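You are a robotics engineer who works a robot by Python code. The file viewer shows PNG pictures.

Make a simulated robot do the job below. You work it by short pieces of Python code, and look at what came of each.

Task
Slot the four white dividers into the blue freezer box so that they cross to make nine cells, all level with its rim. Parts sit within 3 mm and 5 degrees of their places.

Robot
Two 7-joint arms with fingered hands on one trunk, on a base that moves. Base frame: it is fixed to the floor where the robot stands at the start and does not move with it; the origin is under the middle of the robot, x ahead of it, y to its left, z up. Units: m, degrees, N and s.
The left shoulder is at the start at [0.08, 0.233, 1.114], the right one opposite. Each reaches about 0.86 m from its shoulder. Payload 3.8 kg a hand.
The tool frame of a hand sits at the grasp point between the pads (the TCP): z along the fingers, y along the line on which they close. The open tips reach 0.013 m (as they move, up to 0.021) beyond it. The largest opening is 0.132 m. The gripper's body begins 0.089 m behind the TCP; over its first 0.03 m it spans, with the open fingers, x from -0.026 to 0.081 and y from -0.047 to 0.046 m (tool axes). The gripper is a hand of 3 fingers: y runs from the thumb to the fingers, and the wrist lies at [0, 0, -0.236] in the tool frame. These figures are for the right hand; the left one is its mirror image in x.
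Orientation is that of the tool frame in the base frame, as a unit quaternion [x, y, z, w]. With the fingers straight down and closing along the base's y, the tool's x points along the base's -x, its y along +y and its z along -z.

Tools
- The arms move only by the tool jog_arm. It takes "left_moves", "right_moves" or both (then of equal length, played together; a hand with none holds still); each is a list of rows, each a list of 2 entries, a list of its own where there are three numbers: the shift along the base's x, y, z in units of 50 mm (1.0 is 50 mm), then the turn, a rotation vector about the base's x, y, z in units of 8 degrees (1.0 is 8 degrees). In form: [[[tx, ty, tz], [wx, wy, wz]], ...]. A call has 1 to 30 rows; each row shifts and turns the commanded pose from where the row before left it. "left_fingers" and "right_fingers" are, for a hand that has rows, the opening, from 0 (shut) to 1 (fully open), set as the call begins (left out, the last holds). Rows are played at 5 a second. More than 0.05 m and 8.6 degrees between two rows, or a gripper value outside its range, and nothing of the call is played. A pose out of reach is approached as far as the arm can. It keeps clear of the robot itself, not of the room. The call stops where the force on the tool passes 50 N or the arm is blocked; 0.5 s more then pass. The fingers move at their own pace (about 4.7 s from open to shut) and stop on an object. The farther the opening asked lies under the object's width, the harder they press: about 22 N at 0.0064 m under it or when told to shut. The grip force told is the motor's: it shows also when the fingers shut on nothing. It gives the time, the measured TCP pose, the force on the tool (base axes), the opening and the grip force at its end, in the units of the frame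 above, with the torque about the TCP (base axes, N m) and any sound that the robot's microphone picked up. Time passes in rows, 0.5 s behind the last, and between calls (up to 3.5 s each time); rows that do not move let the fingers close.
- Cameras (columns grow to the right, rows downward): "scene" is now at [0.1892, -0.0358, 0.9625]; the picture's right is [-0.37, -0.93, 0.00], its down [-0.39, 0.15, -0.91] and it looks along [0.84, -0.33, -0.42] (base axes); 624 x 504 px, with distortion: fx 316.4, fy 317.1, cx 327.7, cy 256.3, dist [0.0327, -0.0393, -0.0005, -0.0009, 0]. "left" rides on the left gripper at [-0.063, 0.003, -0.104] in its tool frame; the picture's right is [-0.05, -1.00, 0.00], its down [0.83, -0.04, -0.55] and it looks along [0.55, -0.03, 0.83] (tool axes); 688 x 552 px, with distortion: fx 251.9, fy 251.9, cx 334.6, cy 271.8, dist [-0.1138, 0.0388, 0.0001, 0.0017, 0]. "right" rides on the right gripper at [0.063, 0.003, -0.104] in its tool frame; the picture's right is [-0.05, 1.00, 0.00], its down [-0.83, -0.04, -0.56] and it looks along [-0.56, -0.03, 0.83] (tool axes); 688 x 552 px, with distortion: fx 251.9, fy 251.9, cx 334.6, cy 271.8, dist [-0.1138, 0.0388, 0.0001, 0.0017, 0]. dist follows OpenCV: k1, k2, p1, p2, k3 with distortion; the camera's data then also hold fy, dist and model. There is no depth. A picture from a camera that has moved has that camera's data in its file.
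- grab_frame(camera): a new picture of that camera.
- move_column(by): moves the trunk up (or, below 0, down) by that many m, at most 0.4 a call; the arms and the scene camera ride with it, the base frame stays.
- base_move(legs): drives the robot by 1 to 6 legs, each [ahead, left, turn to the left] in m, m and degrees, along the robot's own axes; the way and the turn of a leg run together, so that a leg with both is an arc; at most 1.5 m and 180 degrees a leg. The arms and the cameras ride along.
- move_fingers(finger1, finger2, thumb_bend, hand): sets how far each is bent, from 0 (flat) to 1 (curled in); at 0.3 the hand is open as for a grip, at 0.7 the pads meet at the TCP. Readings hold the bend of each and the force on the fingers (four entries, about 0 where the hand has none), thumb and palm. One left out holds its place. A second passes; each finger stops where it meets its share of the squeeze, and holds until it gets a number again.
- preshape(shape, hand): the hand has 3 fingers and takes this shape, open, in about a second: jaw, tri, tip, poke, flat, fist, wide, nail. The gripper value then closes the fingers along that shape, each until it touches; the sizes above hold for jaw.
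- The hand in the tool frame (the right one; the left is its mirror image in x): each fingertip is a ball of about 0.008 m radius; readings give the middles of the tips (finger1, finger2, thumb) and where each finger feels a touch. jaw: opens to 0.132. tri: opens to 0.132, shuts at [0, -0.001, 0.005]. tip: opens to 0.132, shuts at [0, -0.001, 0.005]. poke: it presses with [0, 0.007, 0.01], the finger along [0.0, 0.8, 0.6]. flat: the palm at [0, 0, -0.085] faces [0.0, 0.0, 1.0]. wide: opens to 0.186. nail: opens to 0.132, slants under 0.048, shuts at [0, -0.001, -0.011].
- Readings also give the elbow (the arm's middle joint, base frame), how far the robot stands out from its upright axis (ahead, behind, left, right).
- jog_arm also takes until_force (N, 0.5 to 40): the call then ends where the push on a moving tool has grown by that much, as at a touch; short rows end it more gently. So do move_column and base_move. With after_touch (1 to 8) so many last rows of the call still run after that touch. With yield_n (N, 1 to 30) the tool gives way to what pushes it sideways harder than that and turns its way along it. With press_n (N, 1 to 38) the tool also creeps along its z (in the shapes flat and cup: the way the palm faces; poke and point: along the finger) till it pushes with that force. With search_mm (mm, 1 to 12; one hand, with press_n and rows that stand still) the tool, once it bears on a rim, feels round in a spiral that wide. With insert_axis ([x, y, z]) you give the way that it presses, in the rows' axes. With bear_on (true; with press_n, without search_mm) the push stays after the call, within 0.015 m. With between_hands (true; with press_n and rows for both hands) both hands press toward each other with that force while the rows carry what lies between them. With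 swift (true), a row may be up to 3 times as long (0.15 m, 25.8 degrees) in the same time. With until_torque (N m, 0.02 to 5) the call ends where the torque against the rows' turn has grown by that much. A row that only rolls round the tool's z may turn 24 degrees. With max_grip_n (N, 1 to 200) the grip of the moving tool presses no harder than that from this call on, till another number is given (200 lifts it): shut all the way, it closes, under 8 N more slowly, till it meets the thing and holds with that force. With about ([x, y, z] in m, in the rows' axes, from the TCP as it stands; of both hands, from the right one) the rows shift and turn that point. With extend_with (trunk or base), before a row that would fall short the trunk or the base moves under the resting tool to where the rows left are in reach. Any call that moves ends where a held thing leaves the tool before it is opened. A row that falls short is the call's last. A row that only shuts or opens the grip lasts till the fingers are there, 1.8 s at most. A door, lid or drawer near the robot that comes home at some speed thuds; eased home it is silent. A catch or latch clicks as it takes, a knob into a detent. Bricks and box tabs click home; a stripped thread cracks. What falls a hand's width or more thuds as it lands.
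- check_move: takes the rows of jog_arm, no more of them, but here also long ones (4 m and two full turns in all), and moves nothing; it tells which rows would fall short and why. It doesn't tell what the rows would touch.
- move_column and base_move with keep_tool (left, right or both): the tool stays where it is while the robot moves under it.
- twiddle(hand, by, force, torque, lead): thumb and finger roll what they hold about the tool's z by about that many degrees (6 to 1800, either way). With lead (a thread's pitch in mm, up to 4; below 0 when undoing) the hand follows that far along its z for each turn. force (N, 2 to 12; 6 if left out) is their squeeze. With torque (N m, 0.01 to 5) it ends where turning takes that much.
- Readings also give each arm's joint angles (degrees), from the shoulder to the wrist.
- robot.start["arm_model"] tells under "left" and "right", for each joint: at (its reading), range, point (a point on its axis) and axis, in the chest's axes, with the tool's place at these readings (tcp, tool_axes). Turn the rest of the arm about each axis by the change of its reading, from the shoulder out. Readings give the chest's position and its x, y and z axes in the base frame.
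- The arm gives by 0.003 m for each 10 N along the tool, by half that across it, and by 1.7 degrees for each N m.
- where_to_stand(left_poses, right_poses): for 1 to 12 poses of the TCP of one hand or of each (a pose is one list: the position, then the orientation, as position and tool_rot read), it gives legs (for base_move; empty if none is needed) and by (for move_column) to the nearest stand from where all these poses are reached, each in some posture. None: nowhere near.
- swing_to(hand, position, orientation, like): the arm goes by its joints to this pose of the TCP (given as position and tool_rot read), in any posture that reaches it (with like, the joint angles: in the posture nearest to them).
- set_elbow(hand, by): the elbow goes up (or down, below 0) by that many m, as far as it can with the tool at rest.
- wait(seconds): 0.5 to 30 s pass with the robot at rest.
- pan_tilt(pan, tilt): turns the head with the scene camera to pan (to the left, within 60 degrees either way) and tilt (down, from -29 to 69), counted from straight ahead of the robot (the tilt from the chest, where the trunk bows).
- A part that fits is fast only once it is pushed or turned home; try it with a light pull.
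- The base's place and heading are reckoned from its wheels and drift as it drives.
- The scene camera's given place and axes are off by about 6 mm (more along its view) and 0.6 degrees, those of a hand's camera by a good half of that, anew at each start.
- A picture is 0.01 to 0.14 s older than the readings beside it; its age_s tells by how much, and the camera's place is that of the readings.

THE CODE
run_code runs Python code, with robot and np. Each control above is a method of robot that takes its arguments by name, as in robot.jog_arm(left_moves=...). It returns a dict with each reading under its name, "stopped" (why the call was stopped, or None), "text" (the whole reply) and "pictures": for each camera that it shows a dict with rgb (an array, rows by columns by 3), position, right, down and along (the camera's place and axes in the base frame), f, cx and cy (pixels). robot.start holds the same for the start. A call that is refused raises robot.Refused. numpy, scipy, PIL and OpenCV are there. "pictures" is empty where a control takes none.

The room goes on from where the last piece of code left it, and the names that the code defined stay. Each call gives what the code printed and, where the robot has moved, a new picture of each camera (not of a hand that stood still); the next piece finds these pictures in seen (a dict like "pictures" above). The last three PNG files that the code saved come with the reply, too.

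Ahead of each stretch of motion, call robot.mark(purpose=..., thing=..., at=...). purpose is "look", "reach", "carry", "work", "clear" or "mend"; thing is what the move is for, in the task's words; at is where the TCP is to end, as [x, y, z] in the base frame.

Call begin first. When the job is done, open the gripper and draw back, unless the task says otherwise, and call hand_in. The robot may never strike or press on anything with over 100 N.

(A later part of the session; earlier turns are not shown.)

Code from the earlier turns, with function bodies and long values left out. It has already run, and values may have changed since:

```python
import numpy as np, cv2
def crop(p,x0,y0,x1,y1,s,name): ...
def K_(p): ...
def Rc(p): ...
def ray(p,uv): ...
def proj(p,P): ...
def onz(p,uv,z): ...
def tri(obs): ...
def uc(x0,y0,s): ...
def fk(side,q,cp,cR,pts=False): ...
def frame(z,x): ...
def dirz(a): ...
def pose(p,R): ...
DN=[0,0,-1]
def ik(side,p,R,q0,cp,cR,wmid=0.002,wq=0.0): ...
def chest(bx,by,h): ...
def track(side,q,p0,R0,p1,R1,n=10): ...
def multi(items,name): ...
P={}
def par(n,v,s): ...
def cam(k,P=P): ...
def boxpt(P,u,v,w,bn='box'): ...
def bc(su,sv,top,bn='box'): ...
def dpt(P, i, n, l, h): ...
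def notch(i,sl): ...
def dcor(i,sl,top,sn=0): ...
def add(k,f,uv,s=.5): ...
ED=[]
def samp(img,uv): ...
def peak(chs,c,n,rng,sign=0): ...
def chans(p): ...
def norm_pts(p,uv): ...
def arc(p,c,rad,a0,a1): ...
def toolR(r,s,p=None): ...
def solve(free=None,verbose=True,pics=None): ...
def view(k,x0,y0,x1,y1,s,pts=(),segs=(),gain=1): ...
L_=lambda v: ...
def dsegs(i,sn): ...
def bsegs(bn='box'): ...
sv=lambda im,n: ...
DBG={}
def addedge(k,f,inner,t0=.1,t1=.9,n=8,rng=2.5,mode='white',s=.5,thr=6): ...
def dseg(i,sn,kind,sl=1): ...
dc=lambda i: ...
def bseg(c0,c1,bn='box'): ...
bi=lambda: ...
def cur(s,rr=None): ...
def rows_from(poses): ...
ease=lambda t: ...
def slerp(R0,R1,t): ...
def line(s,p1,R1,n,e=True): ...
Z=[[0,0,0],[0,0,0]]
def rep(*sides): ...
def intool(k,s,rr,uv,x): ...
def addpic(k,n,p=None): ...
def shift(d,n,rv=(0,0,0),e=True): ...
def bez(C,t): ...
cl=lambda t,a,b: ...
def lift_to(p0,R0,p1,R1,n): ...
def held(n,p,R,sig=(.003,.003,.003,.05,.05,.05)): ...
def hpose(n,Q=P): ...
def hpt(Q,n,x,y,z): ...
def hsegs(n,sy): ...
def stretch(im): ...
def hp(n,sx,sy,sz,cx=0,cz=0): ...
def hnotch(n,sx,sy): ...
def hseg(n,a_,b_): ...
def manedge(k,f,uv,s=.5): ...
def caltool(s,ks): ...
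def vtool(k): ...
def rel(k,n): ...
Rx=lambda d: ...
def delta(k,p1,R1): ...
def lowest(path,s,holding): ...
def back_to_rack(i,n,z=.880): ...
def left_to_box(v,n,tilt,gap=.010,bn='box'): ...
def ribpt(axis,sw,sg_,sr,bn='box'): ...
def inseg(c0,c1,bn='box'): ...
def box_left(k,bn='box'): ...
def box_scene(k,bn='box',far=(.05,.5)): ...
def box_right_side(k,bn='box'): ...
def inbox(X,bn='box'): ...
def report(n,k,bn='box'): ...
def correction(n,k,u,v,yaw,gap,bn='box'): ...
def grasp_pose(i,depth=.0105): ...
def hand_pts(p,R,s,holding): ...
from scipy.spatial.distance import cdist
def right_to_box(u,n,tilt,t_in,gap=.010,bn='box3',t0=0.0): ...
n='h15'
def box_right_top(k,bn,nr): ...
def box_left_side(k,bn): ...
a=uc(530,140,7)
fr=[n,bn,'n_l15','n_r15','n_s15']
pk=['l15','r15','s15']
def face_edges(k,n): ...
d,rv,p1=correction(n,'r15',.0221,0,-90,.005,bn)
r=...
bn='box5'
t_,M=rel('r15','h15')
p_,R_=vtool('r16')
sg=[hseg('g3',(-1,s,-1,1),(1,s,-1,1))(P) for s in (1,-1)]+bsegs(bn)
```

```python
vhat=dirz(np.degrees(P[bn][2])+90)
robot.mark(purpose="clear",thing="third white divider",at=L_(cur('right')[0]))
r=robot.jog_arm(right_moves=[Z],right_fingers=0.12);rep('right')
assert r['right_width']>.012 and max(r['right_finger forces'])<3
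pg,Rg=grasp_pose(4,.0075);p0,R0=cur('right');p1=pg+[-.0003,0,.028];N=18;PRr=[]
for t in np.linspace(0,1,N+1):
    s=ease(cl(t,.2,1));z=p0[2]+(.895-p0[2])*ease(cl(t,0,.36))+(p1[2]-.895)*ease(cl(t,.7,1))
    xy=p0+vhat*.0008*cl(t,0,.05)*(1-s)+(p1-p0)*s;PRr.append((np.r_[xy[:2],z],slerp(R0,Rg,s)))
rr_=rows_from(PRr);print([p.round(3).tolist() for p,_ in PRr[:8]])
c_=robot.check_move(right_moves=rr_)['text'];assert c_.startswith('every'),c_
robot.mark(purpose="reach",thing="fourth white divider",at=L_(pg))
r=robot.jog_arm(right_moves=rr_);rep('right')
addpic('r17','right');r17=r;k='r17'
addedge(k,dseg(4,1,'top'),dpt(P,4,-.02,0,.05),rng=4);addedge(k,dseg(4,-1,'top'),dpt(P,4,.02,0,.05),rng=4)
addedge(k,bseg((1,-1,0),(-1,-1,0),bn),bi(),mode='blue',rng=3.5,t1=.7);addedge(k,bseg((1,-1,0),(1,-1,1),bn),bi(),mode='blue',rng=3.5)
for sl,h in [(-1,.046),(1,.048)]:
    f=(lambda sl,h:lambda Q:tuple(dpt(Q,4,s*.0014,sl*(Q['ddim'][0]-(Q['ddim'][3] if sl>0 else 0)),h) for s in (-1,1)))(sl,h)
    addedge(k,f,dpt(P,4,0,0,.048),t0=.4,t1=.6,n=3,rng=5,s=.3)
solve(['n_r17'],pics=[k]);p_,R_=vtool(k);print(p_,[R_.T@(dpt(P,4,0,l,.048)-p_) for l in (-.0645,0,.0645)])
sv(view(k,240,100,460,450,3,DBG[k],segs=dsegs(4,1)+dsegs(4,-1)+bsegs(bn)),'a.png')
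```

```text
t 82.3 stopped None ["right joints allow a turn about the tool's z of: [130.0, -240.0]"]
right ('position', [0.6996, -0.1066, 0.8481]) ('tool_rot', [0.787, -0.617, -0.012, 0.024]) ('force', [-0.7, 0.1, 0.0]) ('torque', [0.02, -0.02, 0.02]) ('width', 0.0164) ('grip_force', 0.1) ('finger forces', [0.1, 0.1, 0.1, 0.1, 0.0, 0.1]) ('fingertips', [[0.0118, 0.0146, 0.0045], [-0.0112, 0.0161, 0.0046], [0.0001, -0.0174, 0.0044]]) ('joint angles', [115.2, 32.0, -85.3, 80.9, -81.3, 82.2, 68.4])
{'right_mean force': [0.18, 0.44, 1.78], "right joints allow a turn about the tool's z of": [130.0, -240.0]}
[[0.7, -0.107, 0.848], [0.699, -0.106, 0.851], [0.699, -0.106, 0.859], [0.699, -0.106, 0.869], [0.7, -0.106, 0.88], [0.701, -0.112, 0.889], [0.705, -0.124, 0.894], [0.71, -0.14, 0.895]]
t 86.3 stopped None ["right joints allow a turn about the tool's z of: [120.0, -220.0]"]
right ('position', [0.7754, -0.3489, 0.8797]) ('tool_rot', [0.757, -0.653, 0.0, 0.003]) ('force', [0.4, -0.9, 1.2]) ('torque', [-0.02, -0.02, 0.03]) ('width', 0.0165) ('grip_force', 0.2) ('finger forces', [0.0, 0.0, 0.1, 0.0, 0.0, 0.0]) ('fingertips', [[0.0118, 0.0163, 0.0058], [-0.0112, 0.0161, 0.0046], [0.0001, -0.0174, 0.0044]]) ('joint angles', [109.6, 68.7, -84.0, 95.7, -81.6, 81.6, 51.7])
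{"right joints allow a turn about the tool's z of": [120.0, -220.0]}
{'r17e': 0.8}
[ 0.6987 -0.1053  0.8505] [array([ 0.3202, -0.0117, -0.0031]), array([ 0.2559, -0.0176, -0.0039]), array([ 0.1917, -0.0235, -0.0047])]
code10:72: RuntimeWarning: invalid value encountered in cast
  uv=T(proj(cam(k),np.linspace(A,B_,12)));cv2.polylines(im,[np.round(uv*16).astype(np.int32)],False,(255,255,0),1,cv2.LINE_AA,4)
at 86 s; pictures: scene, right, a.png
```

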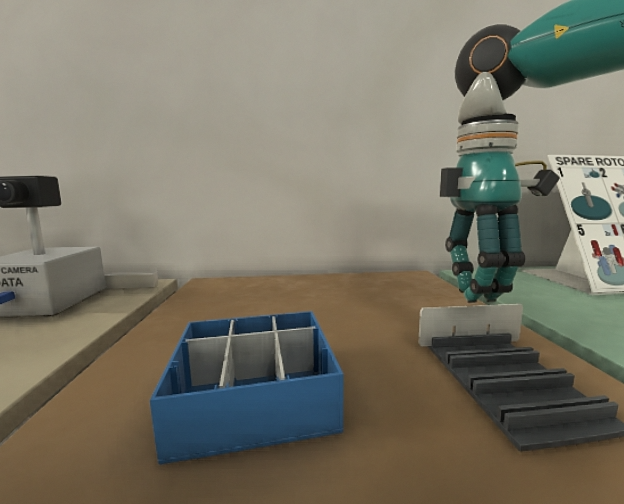

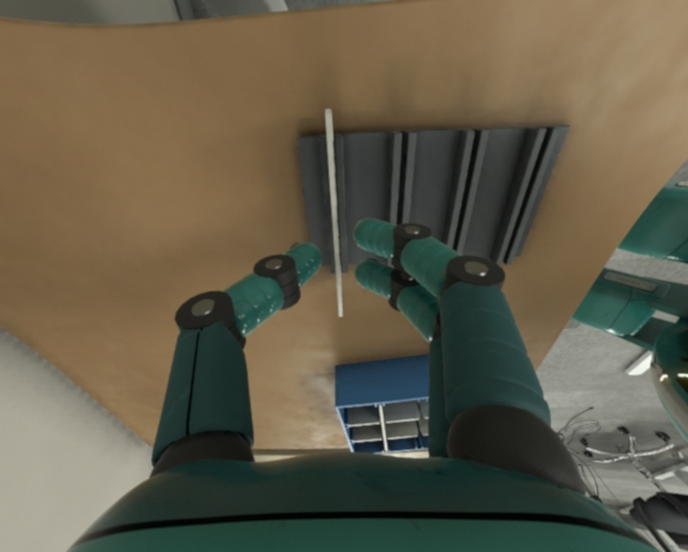

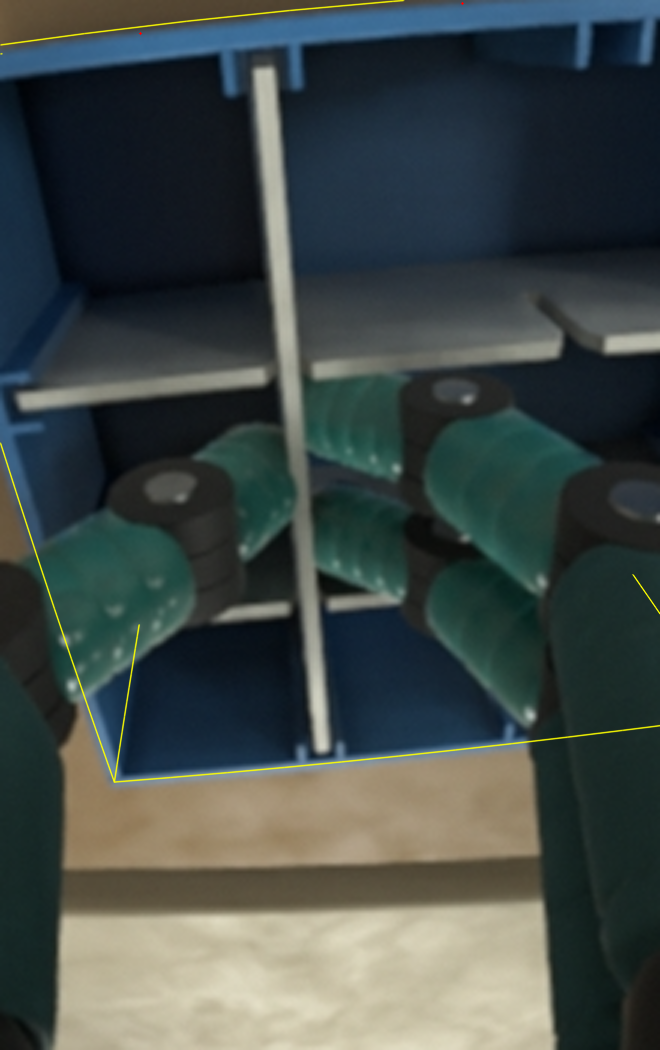

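```python
k='r17';ED[:]=[e for e in ED if e[0]!=k];DBG.pop(k,None);addpic(k,'right')
addedge(k,dseg(4,1,'top'),dpt(P,4,-.02,0,.05),rng=4);addedge(k,dseg(4,-1,'top'),dpt(P,4,.02,0,.05),rng=4)
addedge(k,bseg((1,-1,0),(-1,-1,0),bn),bi(),mode='blue',rng=3.5,t1=.7);addedge(k,bseg((1,-1,0),(1,-1,1),bn),bi(),mode='blue',rng=3.5)
for sl,h in [(-1,.046),(1,.048)]:
    f=(lambda sl,h:lambda Q:tuple(dpt(Q,4,s*.0014,sl*(Q['ddim'][0]-(Q['ddim'][3] if sl>0 else 0)),h) for s in (-1,1)))(sl,h)
    addedge(k,f,dpt(P,4,0,0,.048),t0=.4,t1=.6,n=3,rng=5,s=.3)
solve(['n_r17'],pics=[k]);p_,R_=vtool(k);print(p_,[R_.T@(dpt(P,4,0,l,.048)-p_) for l in (-.0645,0,.0645)])
sv(view(k,240,100,460,450,3,DBG[k],segs=dsegs(4,1)+dsegs(4,-1)+bsegs(bn)),'a.png')
d,rv=delta(k,pg,Rg);print(pg,d,rv)
```

```text
{'r17e': 0.22}
[ 0.775  -0.3488  0.8801] [array([ 0.0655, -0.0016,  0.0251]), array([ 0.001 , -0.0014,  0.0247]), array([-0.0635, -0.0012,  0.0243])]
[ 0.7767 -0.3497  0.8519] [ 0.0016 -0.0009 -0.0282] [ 0.3587 -0.0878  0.1413]
at 86 s; pictures: a.png
```

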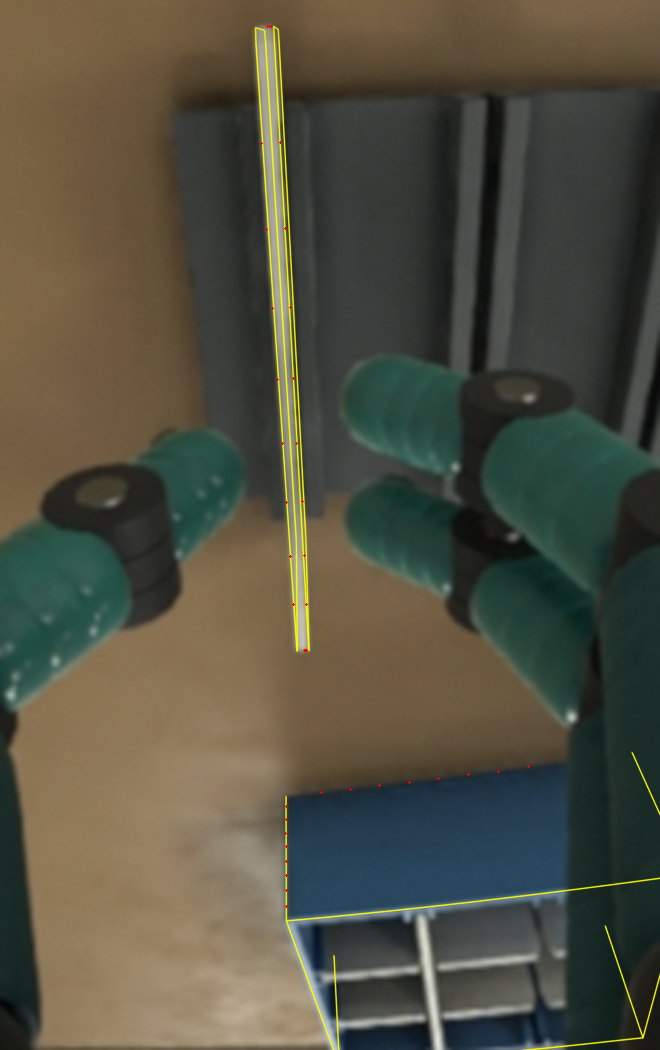

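```python
r=robot.jog_arm(right_moves=shift([.0011,-.0006,-.0282],6,rv*.7));rep('right')
assert r['stopped'] is None and max(r['right_finger forces'])<1
r=robot.jog_arm(right_moves=[Z,Z],right_fingers=0.0);rep('right')
```

```text
t 87.8 stopped None ["right joints allow a turn about the tool's z of: [120.0, -220.0]"]
right ('position', [0.7763, -0.3522, 0.8511]) ('tool_rot', [0.756, -0.654, -0.002, -0.001]) ('force', [0.3, 0.3, 0.1]) ('torque', [-0.02, 0.01, 0.0]) ('width', 0.0165) ('grip_force', 0.2) ('finger forces', [0.0, 0.0, 0.0, 0.0, 0.0, 0.1]) ('fingertips', [[0.0118, 0.0163, 0.0058], [-0.0112, 0.0161, 0.0046], [0.0001, -0.0174, 0.0044]]) ('joint angles', [106.7, 68.0, -84.6, 95.2, -83.5, 78.6, 51.3])
{"right joints allow a turn about the tool's z of": [120.0, -220.0]}
t 89.2 stopped None ["right joints allow a turn about the tool's z of: [120.0, -220.0]"]
right ('position', [0.7761, -0.3526, 0.8511]) ('tool_rot', [0.756, -0.654, -0.002, -0.001]) ('force', [-0.7, -0.3, -0.8]) ('torque', [0.02, 0.03, -0.02]) ('width', 0.0001) ('grip_force', 21.8) ('finger forces', [10.9, 9.8, 0.0, 0.0, 20.2, 0.0]) ('fingertips', [[0.0117, 0.0055, 0.0059], [-0.0117, 0.0063, 0.0041], [0.0006, -0.0068, 0.0036]]) ('joint angles', [106.7, 68.0, -84.6, 95.2, -83.5, 78.6, 51.3])
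{'right_mean force': [-0.25, -0.02, 0.15], 'right_touch': [[0.0126, 0.0012, 0.0053], [-0.0119, 0.0012, 0.0036], [-0.0002, -0.0017, 0.0031]], "right joints allow a turn about the tool's z of": [120.0, -220.0]}
at 89 s; pictures: scene, right
```

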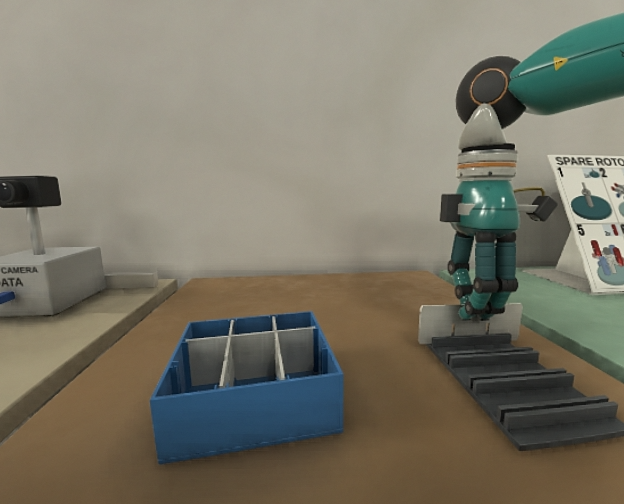

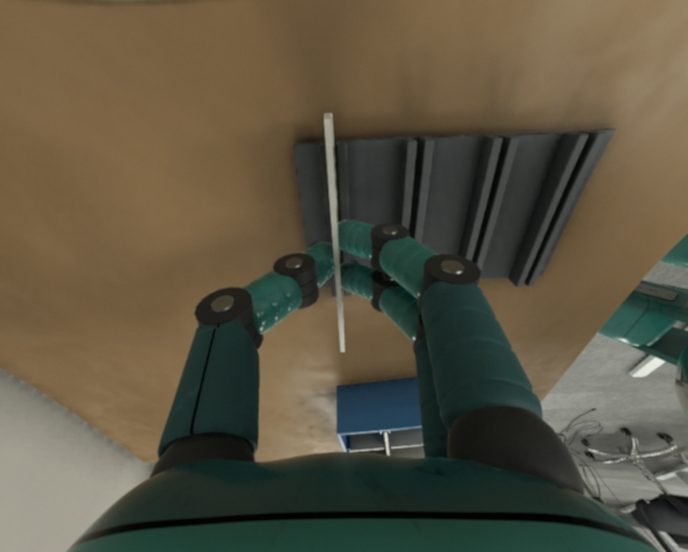

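```python
PRr=right_to_box(-.0221,22,3.2,np.array([-.0008,-.0015,.0205]),gap=.011,bn='box5');rr_=rows_from(PRr)
c_=robot.check_move(right_moves=rr_)['text'];assert c_.startswith('every'),c_
print(lowest(PRr,'right',1),min(cdist(hand_pts(*a_,'right',1),hand_pts(*cur('left'),'left',0)).min() for a_ in PRr))
robot.mark(purpose="carry",thing="fourth white divider, notches down, to the blue freezer box",at=L_(PRr[-1][0]))
r=robot.jog_arm(right_moves=rr_);rep('right')
```

```text
[0.808 0.81  0.817 0.827 0.838 0.85  0.862 0.872 0.88  0.883 0.884 0.884 0.884 0.884 0.884 0.884 0.883 0.881 0.878 0.874 0.87  0.867 0.866] 0.10147934968351478
t 93.8 stopped None ["right joints allow a turn about the tool's z of: [100.0, -240.0]"]
right ('position', [0.6556, -0.1136, 0.9095]) ('tool_rot', [0.795, -0.606, -0.015, 0.021]) ('force', [0.9, -0.1, 0.1]) ('torque', [-0.02, 0.0, -0.02]) ('width', 0.0001) ('grip_force', 22.0) ('finger forces', [11.3, 9.9, 0.0, 0.0, 21.3, 0.0]) ('fingertips', [[0.0117, 0.0055, 0.0059], [-0.0117, 0.0063, 0.0041], [-0.0004, -0.0079, 0.003]]) ('joint angles', [121.0, 36.9, -82.2, 92.4, -76.6, 85.2, 74.9])
{'right_touch': [[0.0106, 0.001, 0.0054], [-0.0113, 0.0008, 0.0046], [-0.0001, -0.0014, 0.0048]], "right joints allow a turn about the tool's z of": [100.0, -240.0]}
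at 94 s; pictures: scene, right
```

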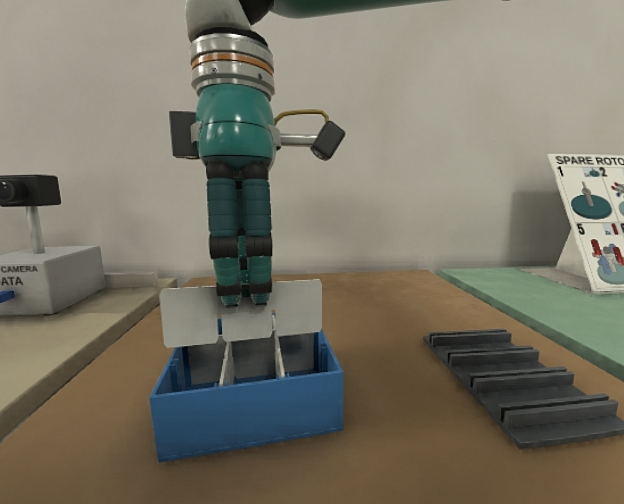

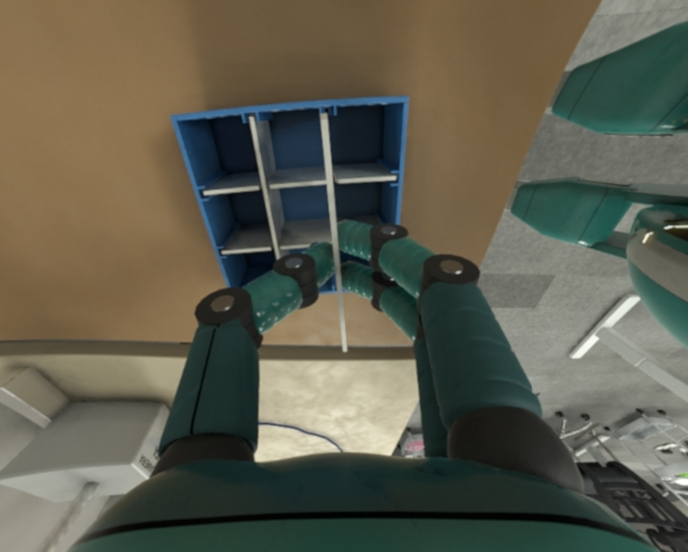

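```python
addpic('r18','right');addpic('s18','scene');addpic('l18','left',robot.grab_frame(camera='left')['pictures']['left']);r18=r
sv(view('r18',285,90,385,370,5),'a.png')
sv(view('s18',150,265,345,405,7),'b.png')
sv(view('l18',465,195,625,310,7),'c.png')
```

```text
at 94 s; pictures: a.png, b.png, c.png
```

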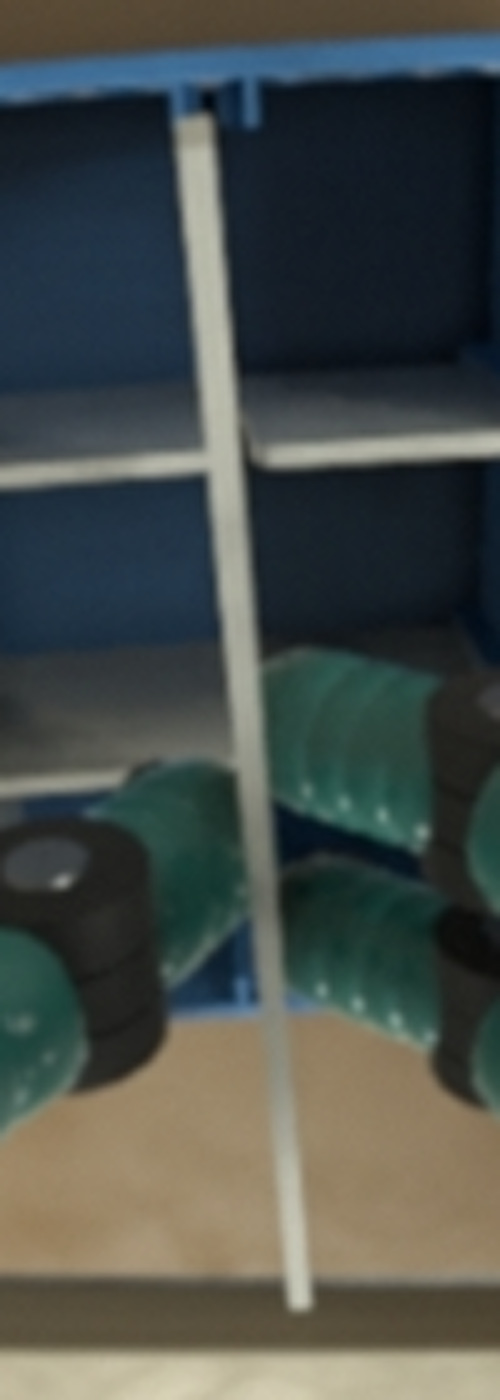

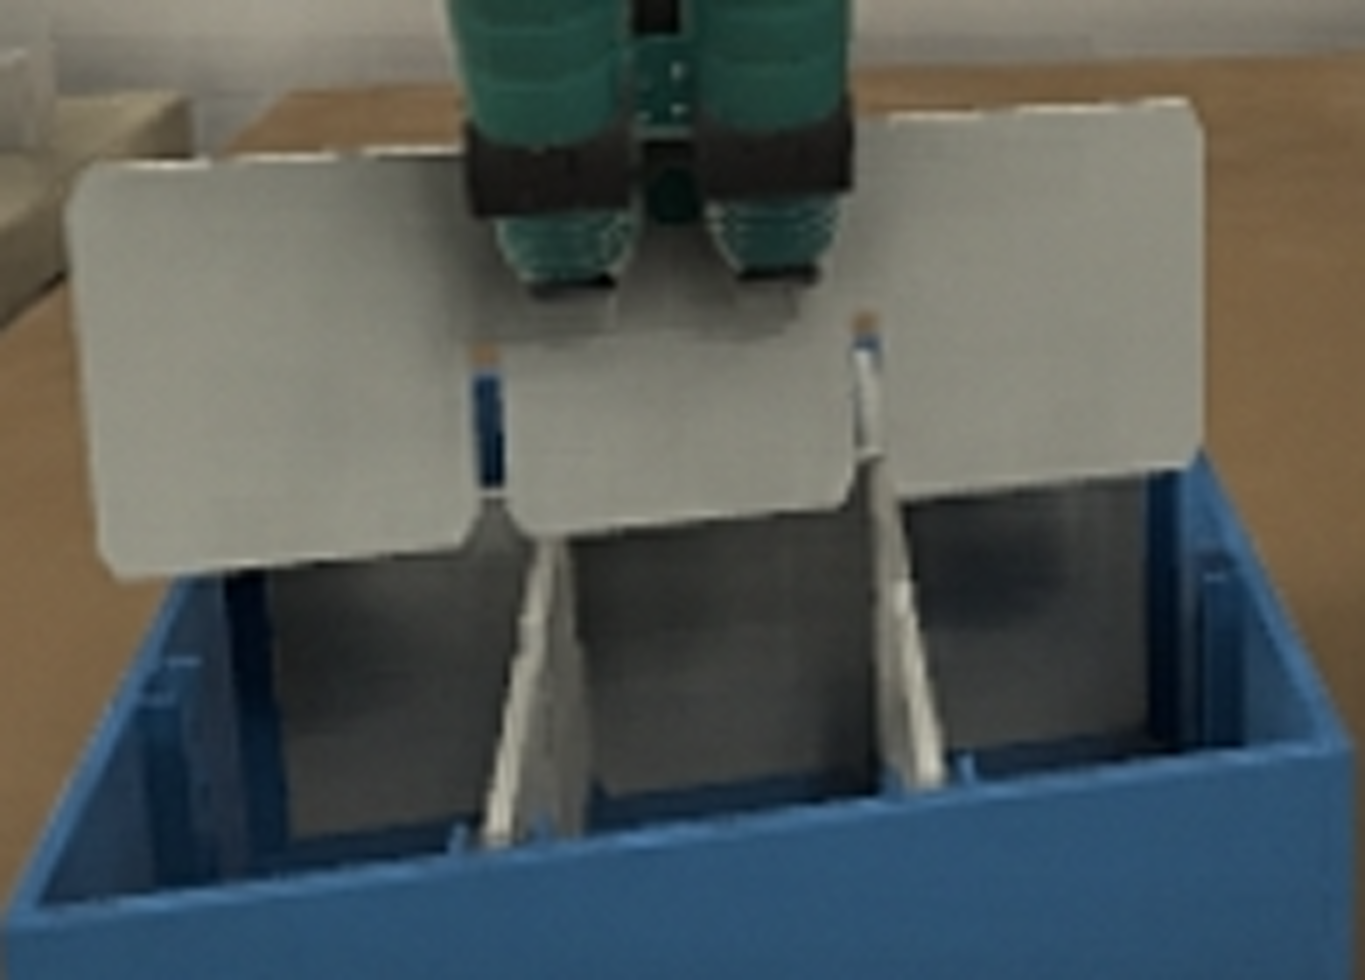

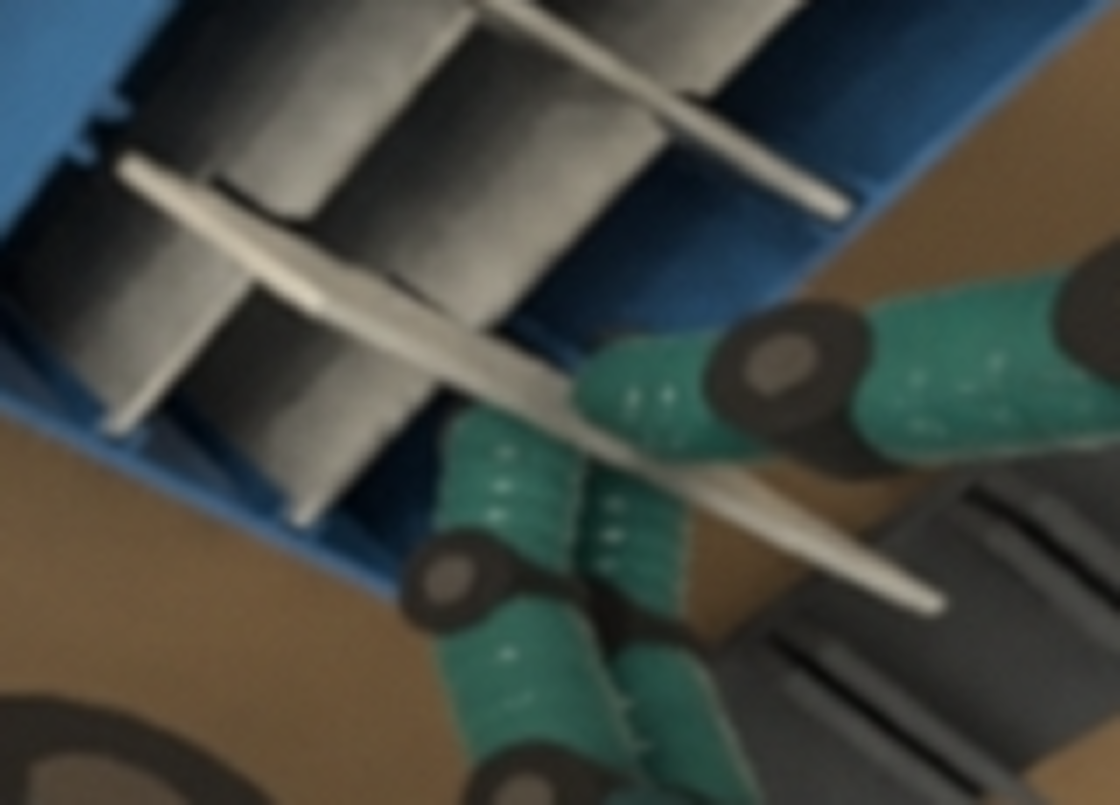

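```python
par('box6',P['box5'].copy(),[.001,.001,.01]);bn='box6';n='h18'
t_,M=rel('r15','h15');p_,R_=vtool('r18');held(n,p_+R_@(t_+[.001,-.0015,-.001]),R_@M)
a=uc(285,90,5)
for f,uv in [(hp(n,1,1,-1,0,1),(212,114)),(hp(n,1,1,-1,1),(215,148)),(hp(n,-1,-1,-1,1),(289,1310)),(hp(n,-1,1,-1,1),(312,1309)),(hp(n,1,-1,1,0,1),(174,118)),
  (ribpt('v',-1,-1,-1,bn),(253,128)),(ribpt('v',1,-1,1,bn),(241,977))]: add('r18',f,a(*uv),.4)
box_right_top('r18',bn,[(.56,.63),(.72,.76)]);box_scene('s18',bn,far=None);box_left_side('l18',bn)
a=uc(150,265,7)
add('s18',hnotch(n,-1,1),a(485,342));add('s18',hnotch(n,1,1),a(865,312))
a=uc(465,195,7);add('l18',hp(n,1,0,-1,1),a(942,608));add('l18',hp(n,-1,0,1,0,1),a(121,161))
fr=[n,bn,'n_l18','n_r18','n_s18'];pk=['l18','r18','s18'];solve(fr,False,pk)
face_edges('s18',n)
addedge('l18',hseg(n,(-1,1,-1),(-1,1,1)),hpt(P,n,0,-.02,0),t0=.08,t1=.25,n=3);addedge('l18',hseg(n,(-1,1,-1),(-1,1,1)),hpt(P,n,0,-.02,0),t0=.7,t1=.9,n=3)
addedge('l18',hseg(n,(1,-1,-1),(1,-1,1)),hpt(P,n,0,.02,0),t0=.1,t1=.4,n=4)
solve(fr,True,pk);report(n,'r18',bn)
sg=hsegs(n,1)+hsegs(n,-1)+bsegs(bn)
sv(view('r18',165,88,420,360,4,DBG['r18'],segs=sg),'a.png');sv(view('s18',140,265,355,470,5,DBG['s18'],segs=sg),'b.png');sv(view('l18',430,115,660,300,5,DBG['l18'],segs=sg),'c.png')
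d,rv,p1=correction(n,'r18',-.0221,0,-90,.005,bn);print(d,rv,PRr[-1][0])
```

```text
box6 [ 677.  -110.2  266.8] +- [0.2 0.2 1.5]
h18 [  0.2   1.2  -0.1 -10.3   7.1   0.6] +- [0.2 0.2 0.2 4.8 2.5 1.5]
{'r18p': 0.33, 's18p': 0.67, 'l18p': 0.34, 'r18e': 0.46, 's18e': 0.21, 'l18e': 0.18}
end -1 top [-22.2  67.5  61.8] bottom [-22.7  67.8  13.9]
end 1 top [-18.7 -61.4  60.8] bottom [-19.1 -61.1  12.9]
in tool [-0.0007 -0.0019  0.0191] [ 2.4855 -0.5031 -1.4827] tool [ 0.6555 -0.1134  0.9097]
[-0.0008 -0.0034 -0.0084] [-0.2751 -0.6051 -1.5918] [ 0.6552 -0.1169  0.9087]
at 94 s; pictures: a.png, b.png, c.png
```

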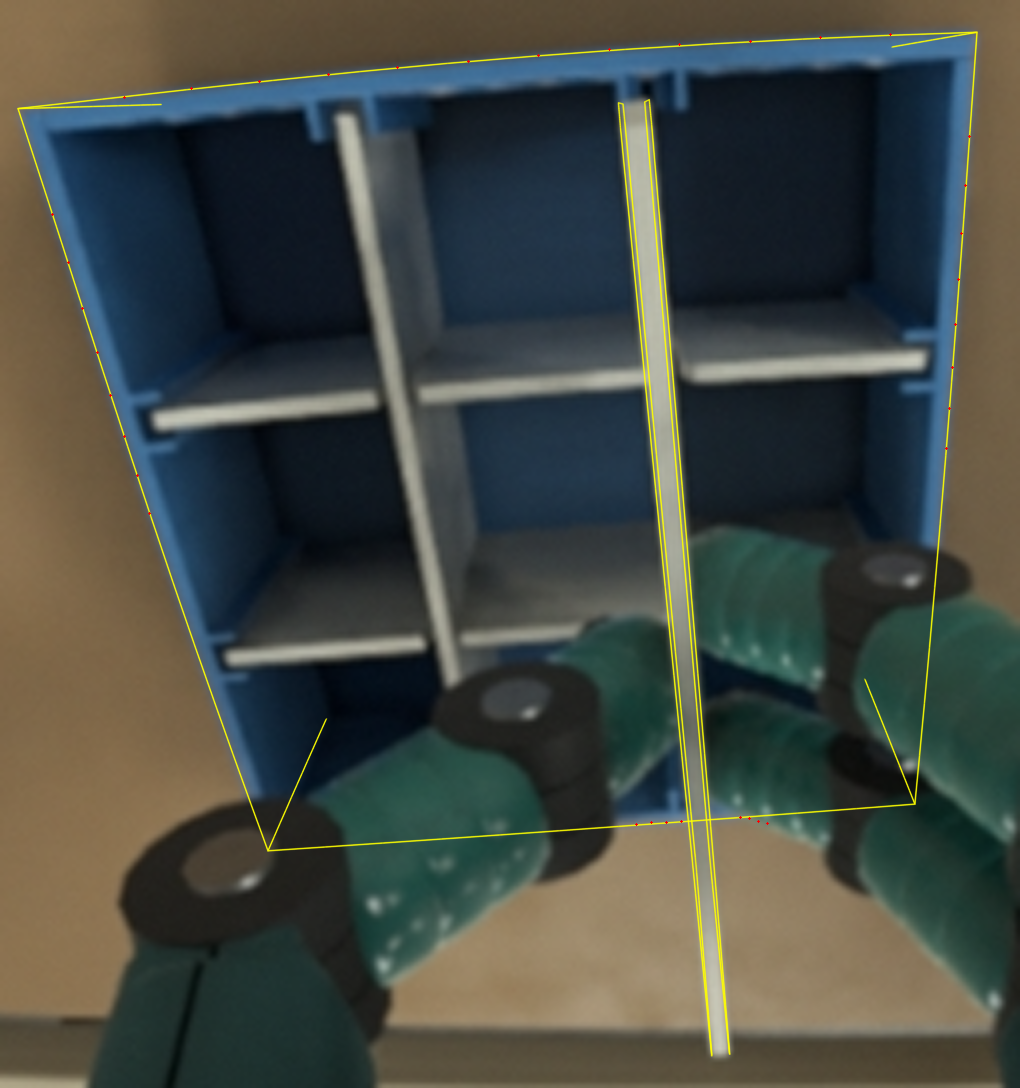

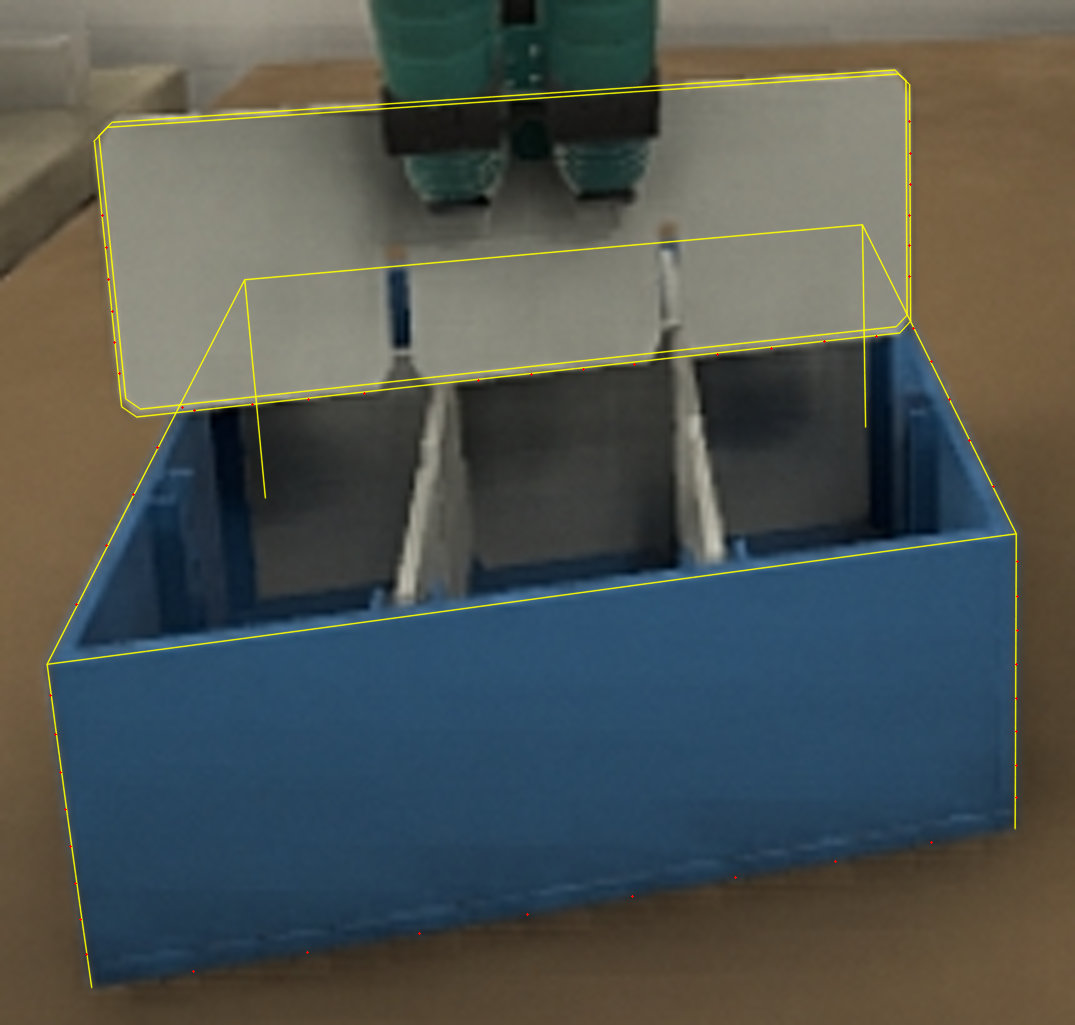

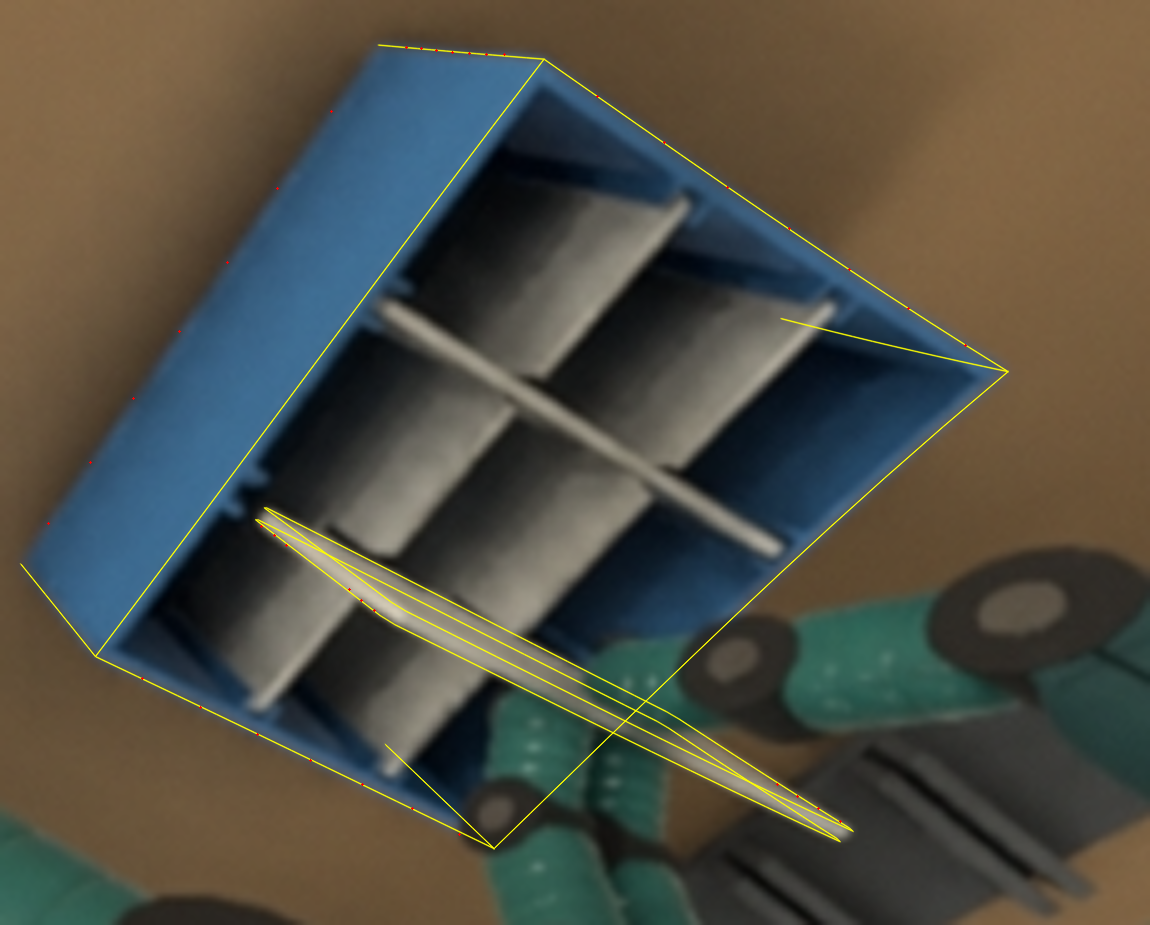

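```python
robot.mark(purpose="carry",thing="fourth white divider, into the grooves and across the lower dividers",at=L_(p1-[0,0,.053]))
r=robot.jog_arm(right_moves=shift(d+[0,.0002,0],4,rv,e=False)+shift([0,0,-.017],8,e=False)+shift([0,0,-.026],7,e=False)+shift([0,0,-.012],8,e=False),until_force=4);rep('right')
```

```text
t 100.0 stopped stopped in row 27 (right hand): the force on the tool changed by as much as was asked; the commanded pose now lies on the row's line, as far along as the tool got ["right joints allow a turn about the tool's z of: [130.0, -250.0]", "stopped in row 27 (right hand): the force on the tool changed by as much as was asked; the commanded pose now lies on the row's line, as far along as the tool got"]
right ('position', [0.656, -0.1165, 0.8477]) ('tool_rot', [0.788, -0.616, -0.012, 0.02]) ('force', [0.2, -0.2, 0.5]) ('torque', [0.01, -0.03, -0.01]) ('width', 0.0001) ('grip_force', 21.8) ('finger forces', [11.3, 11.0, 0.1, 0.0, 22.4, 0.1]) ('fingertips', [[0.0127, 0.0046, 0.0046], [-0.0113, 0.0063, 0.0048], [-0.0004, -0.0079, 0.003]]) ('joint angles', [116.6, 35.4, -86.6, 93.3, -81.6, 79.7, 77.2])
{'right_touch': [[0.0112, 0.0007, 0.0056], [-0.0122, 0.0009, 0.0039], [-0.0006, -0.0021, 0.0042]], "right joints allow a turn about the tool's z of": [130.0, -250.0]}
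at 100 s; pictures: scene, right
```

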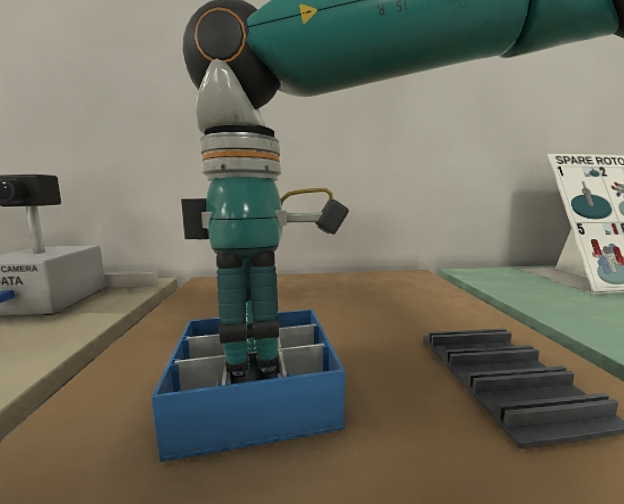

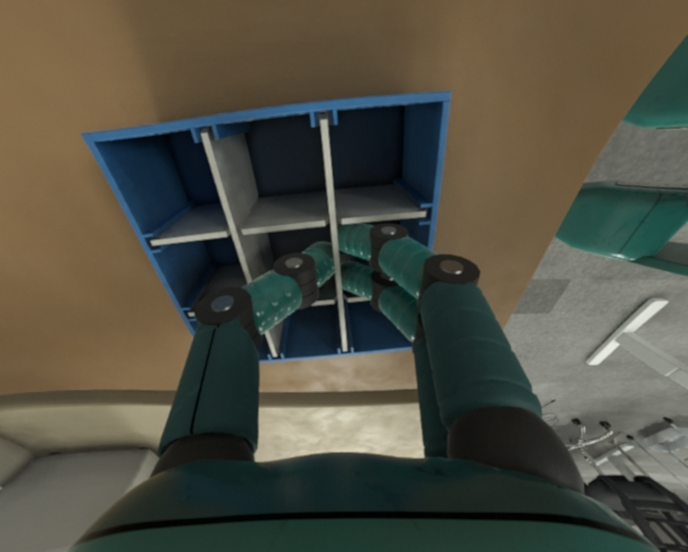

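```python
addpic('r19','right');addpic('s19','scene');r19=r
par('box7',P['box6'].copy(),[.001,.001,.01]);bn='box7'
box_right_top('r19',bn,[(.4,.6),(.72,.95)]);box_scene('s19',bn,far=(.75,.95))
solve([bn,'n_r19','n_s19'],True,['r19','s19'])
t_,M=rel('r18','h18');p_,R_=vtool('r19');held('h19',p_+R_@t_,R_@M);report('h19','r19',bn)
held('g4',boxpt(P,-.0221,0,P['bdim'][1]-.024,bn),frame(DN,dirz(np.degrees(P[bn][2])-90)))
sg=[hseg('g4',(-1,s,-1,1),(1,s,-1,1))(P) for s in (1,-1)]+bsegs(bn)
sv(np.hstack([view('r19',290,95,400,370,4),view('r19',290,95,400,370,4,segs=sg)]),'a.png')
sv(np.vstack([view('s19',155,310,345,400,6),view('s19',155,310,345,400,6,segs=sg)]),'b.png')
```

```text
box7 [ 676.5 -111.2  274.6] +- [0.2 0.2 1.7]
{'r19e': 0.1, 's19e': 0.1}
end -1 top [-21.5  65.    0.3] bottom [-21.7  65.  -47.7]
end 1 top [-21.9 -63.9   0.3] bottom [-22.1 -63.9 -47.6]
in tool [-0.0007 -0.0019  0.0191] [ 2.4855 -0.5031 -1.4827] tool [ 0.6546 -0.1174  0.8486]
at 100 s; pictures: a.png, b.png
```

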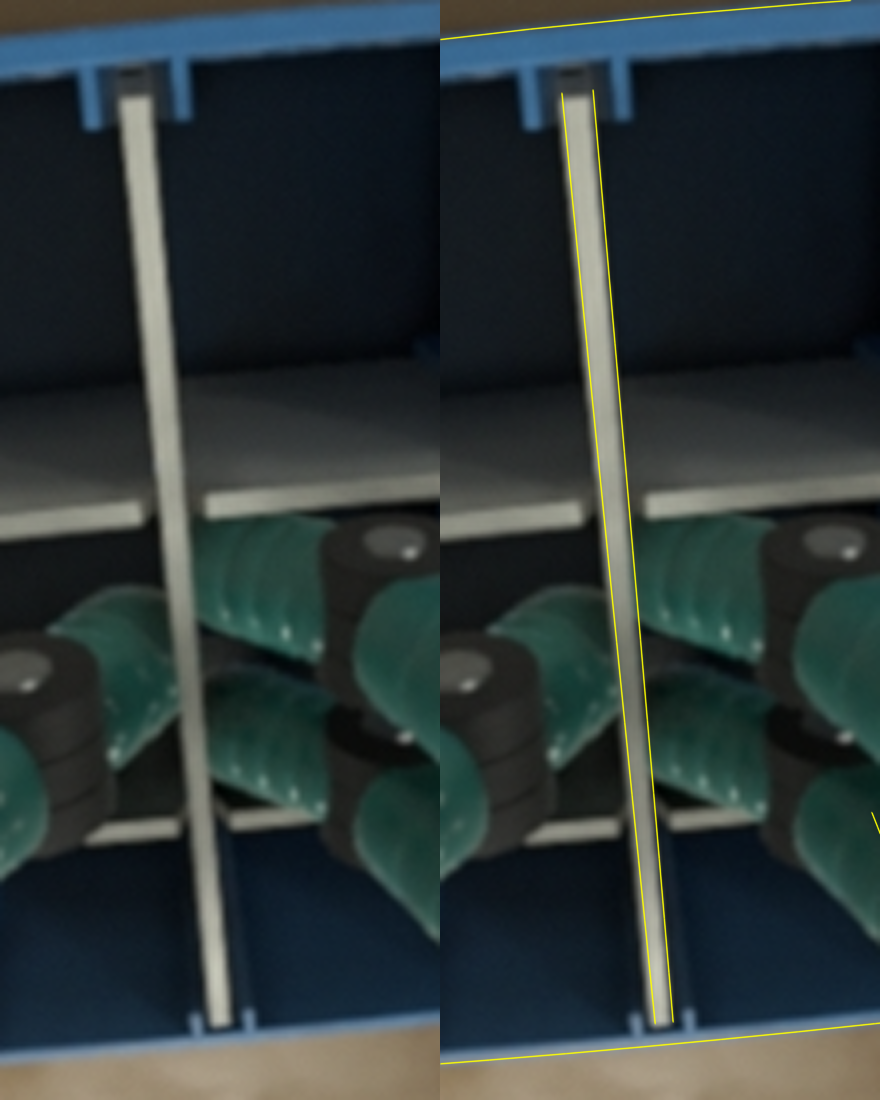

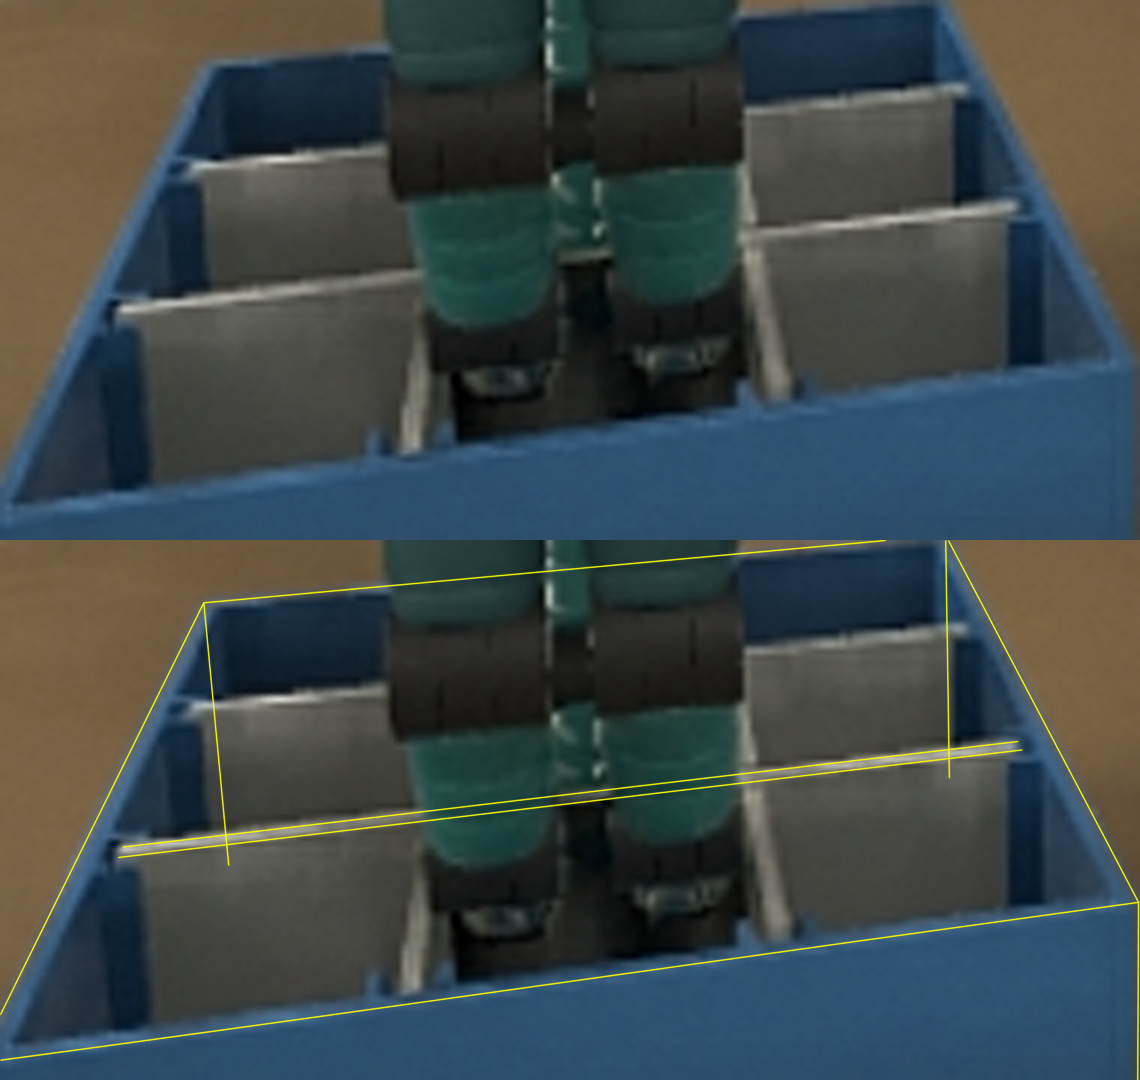

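```python
p0,R0=cur('right');pe=np.array([.635,-.215,1.0])
robot.mark(purpose="clear",thing="blue freezer box with its four dividers",at=L_(pe))
r=robot.jog_arm(right_moves=[Z],right_fingers=0.11);rep('right')
assert r['right_width']>.012 and max(r['right_finger forces'])<3
N=18;path=[(bez([p0,p0+[0,0,.10],[p0[0],p0[1],pe[2]-.02],pe],ease(t)),R0) for t in np.linspace(0,1,N+1)];rr_=rows_from(path);print(path[5][0]-p0)
r=robot.jog_arm(right_moves=rr_[:5]);assert r['stopped'] is None
r=robot.jog_arm(right_moves=rr_[5:],left_moves=[Z]*(N-5),right_fingers=1.0,left_fingers=1.0);rep('right','left')
```

```text
t 101.2 stopped None ["right joints allow a turn about the tool's z of: [130.0, -250.0]"]
right ('position', [0.6561, -0.1165, 0.8473]) ('tool_rot', [0.788, -0.616, -0.011, 0.021]) ('force', [-0.3, -0.4, 0.3]) ('torque', [0.0, 0.0, 0.02]) ('width', 0.015) ('grip_force', 0.1) ('finger forces', [0.1, 0.0, 0.0, 0.1, 0.0, 0.0]) ('fingertips', [[0.0117, 0.0144, 0.0051], [-0.012, 0.0143, 0.0051], [0.0001, -0.0163, 0.0041]]) ('joint angles', [116.6, 35.4, -86.6, 93.2, -81.6, 79.7, 77.2])
{'right_mean force': [0.18, -0.18, 0.73], "right joints allow a turn about the tool's z of": [130.0, -250.0]}
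[-0.0001 -0.0007  0.0497]
t 105.6 stopped None ["left joints allow a turn about the tool's z of: [170.0, -170.0]", "right joints allow a turn about the tool's z of: [100.0, -250.0]"]
right ('position', [0.6329, -0.2173, 1.0004]) ('tool_rot', [0.788, -0.615, -0.012, 0.021]) ('force', [0.1, 0.3, 0.2]) ('torque', [0.0, -0.01, 0.0]) ('width', 0.1311) ('grip_force', 0.0) ('finger forces', [0.1, 0.1, 0.0, 0.0, 0.0, 0.0]) ('fingertips', [[0.0113, 0.0736, 0.0045], [-0.0116, 0.0745, 0.0054], [0.0005, -0.0747, 0.0046]]) ('joint angles', [126.8, 56.9, -76.9, 109.5, -67.1, 92.1, 76.7])
{"right joints allow a turn about the tool's z of": [100.0, -250.0]}
left ('position', [0.5628, 0.0781, 0.9995]) ('tool_rot', [-0.313, 0.95, 0.0, 0.001]) ('force', [0.1, 1.0, 0.0]) ('torque', [-0.01, 0.0, -0.01]) ('width', 0.1319) ('grip_force', 0.1) ('finger forces', [0.1, 0.1, 0.0, 0.0, 0.1, 0.0]) ('fingertips', [[-0.012, 0.0747, 0.0049], [0.0119, 0.0739, 0.0053], [0.0005, -0.0752, 0.0037]]) ('joint angles', [124.6, 86.4, -79.2, 123.7, -67.4, 91.2, 1.9])
{"left joints allow a turn about the tool's z of": [170.0, -170.0]}
at 106 s; pictures: scene, right, left
```

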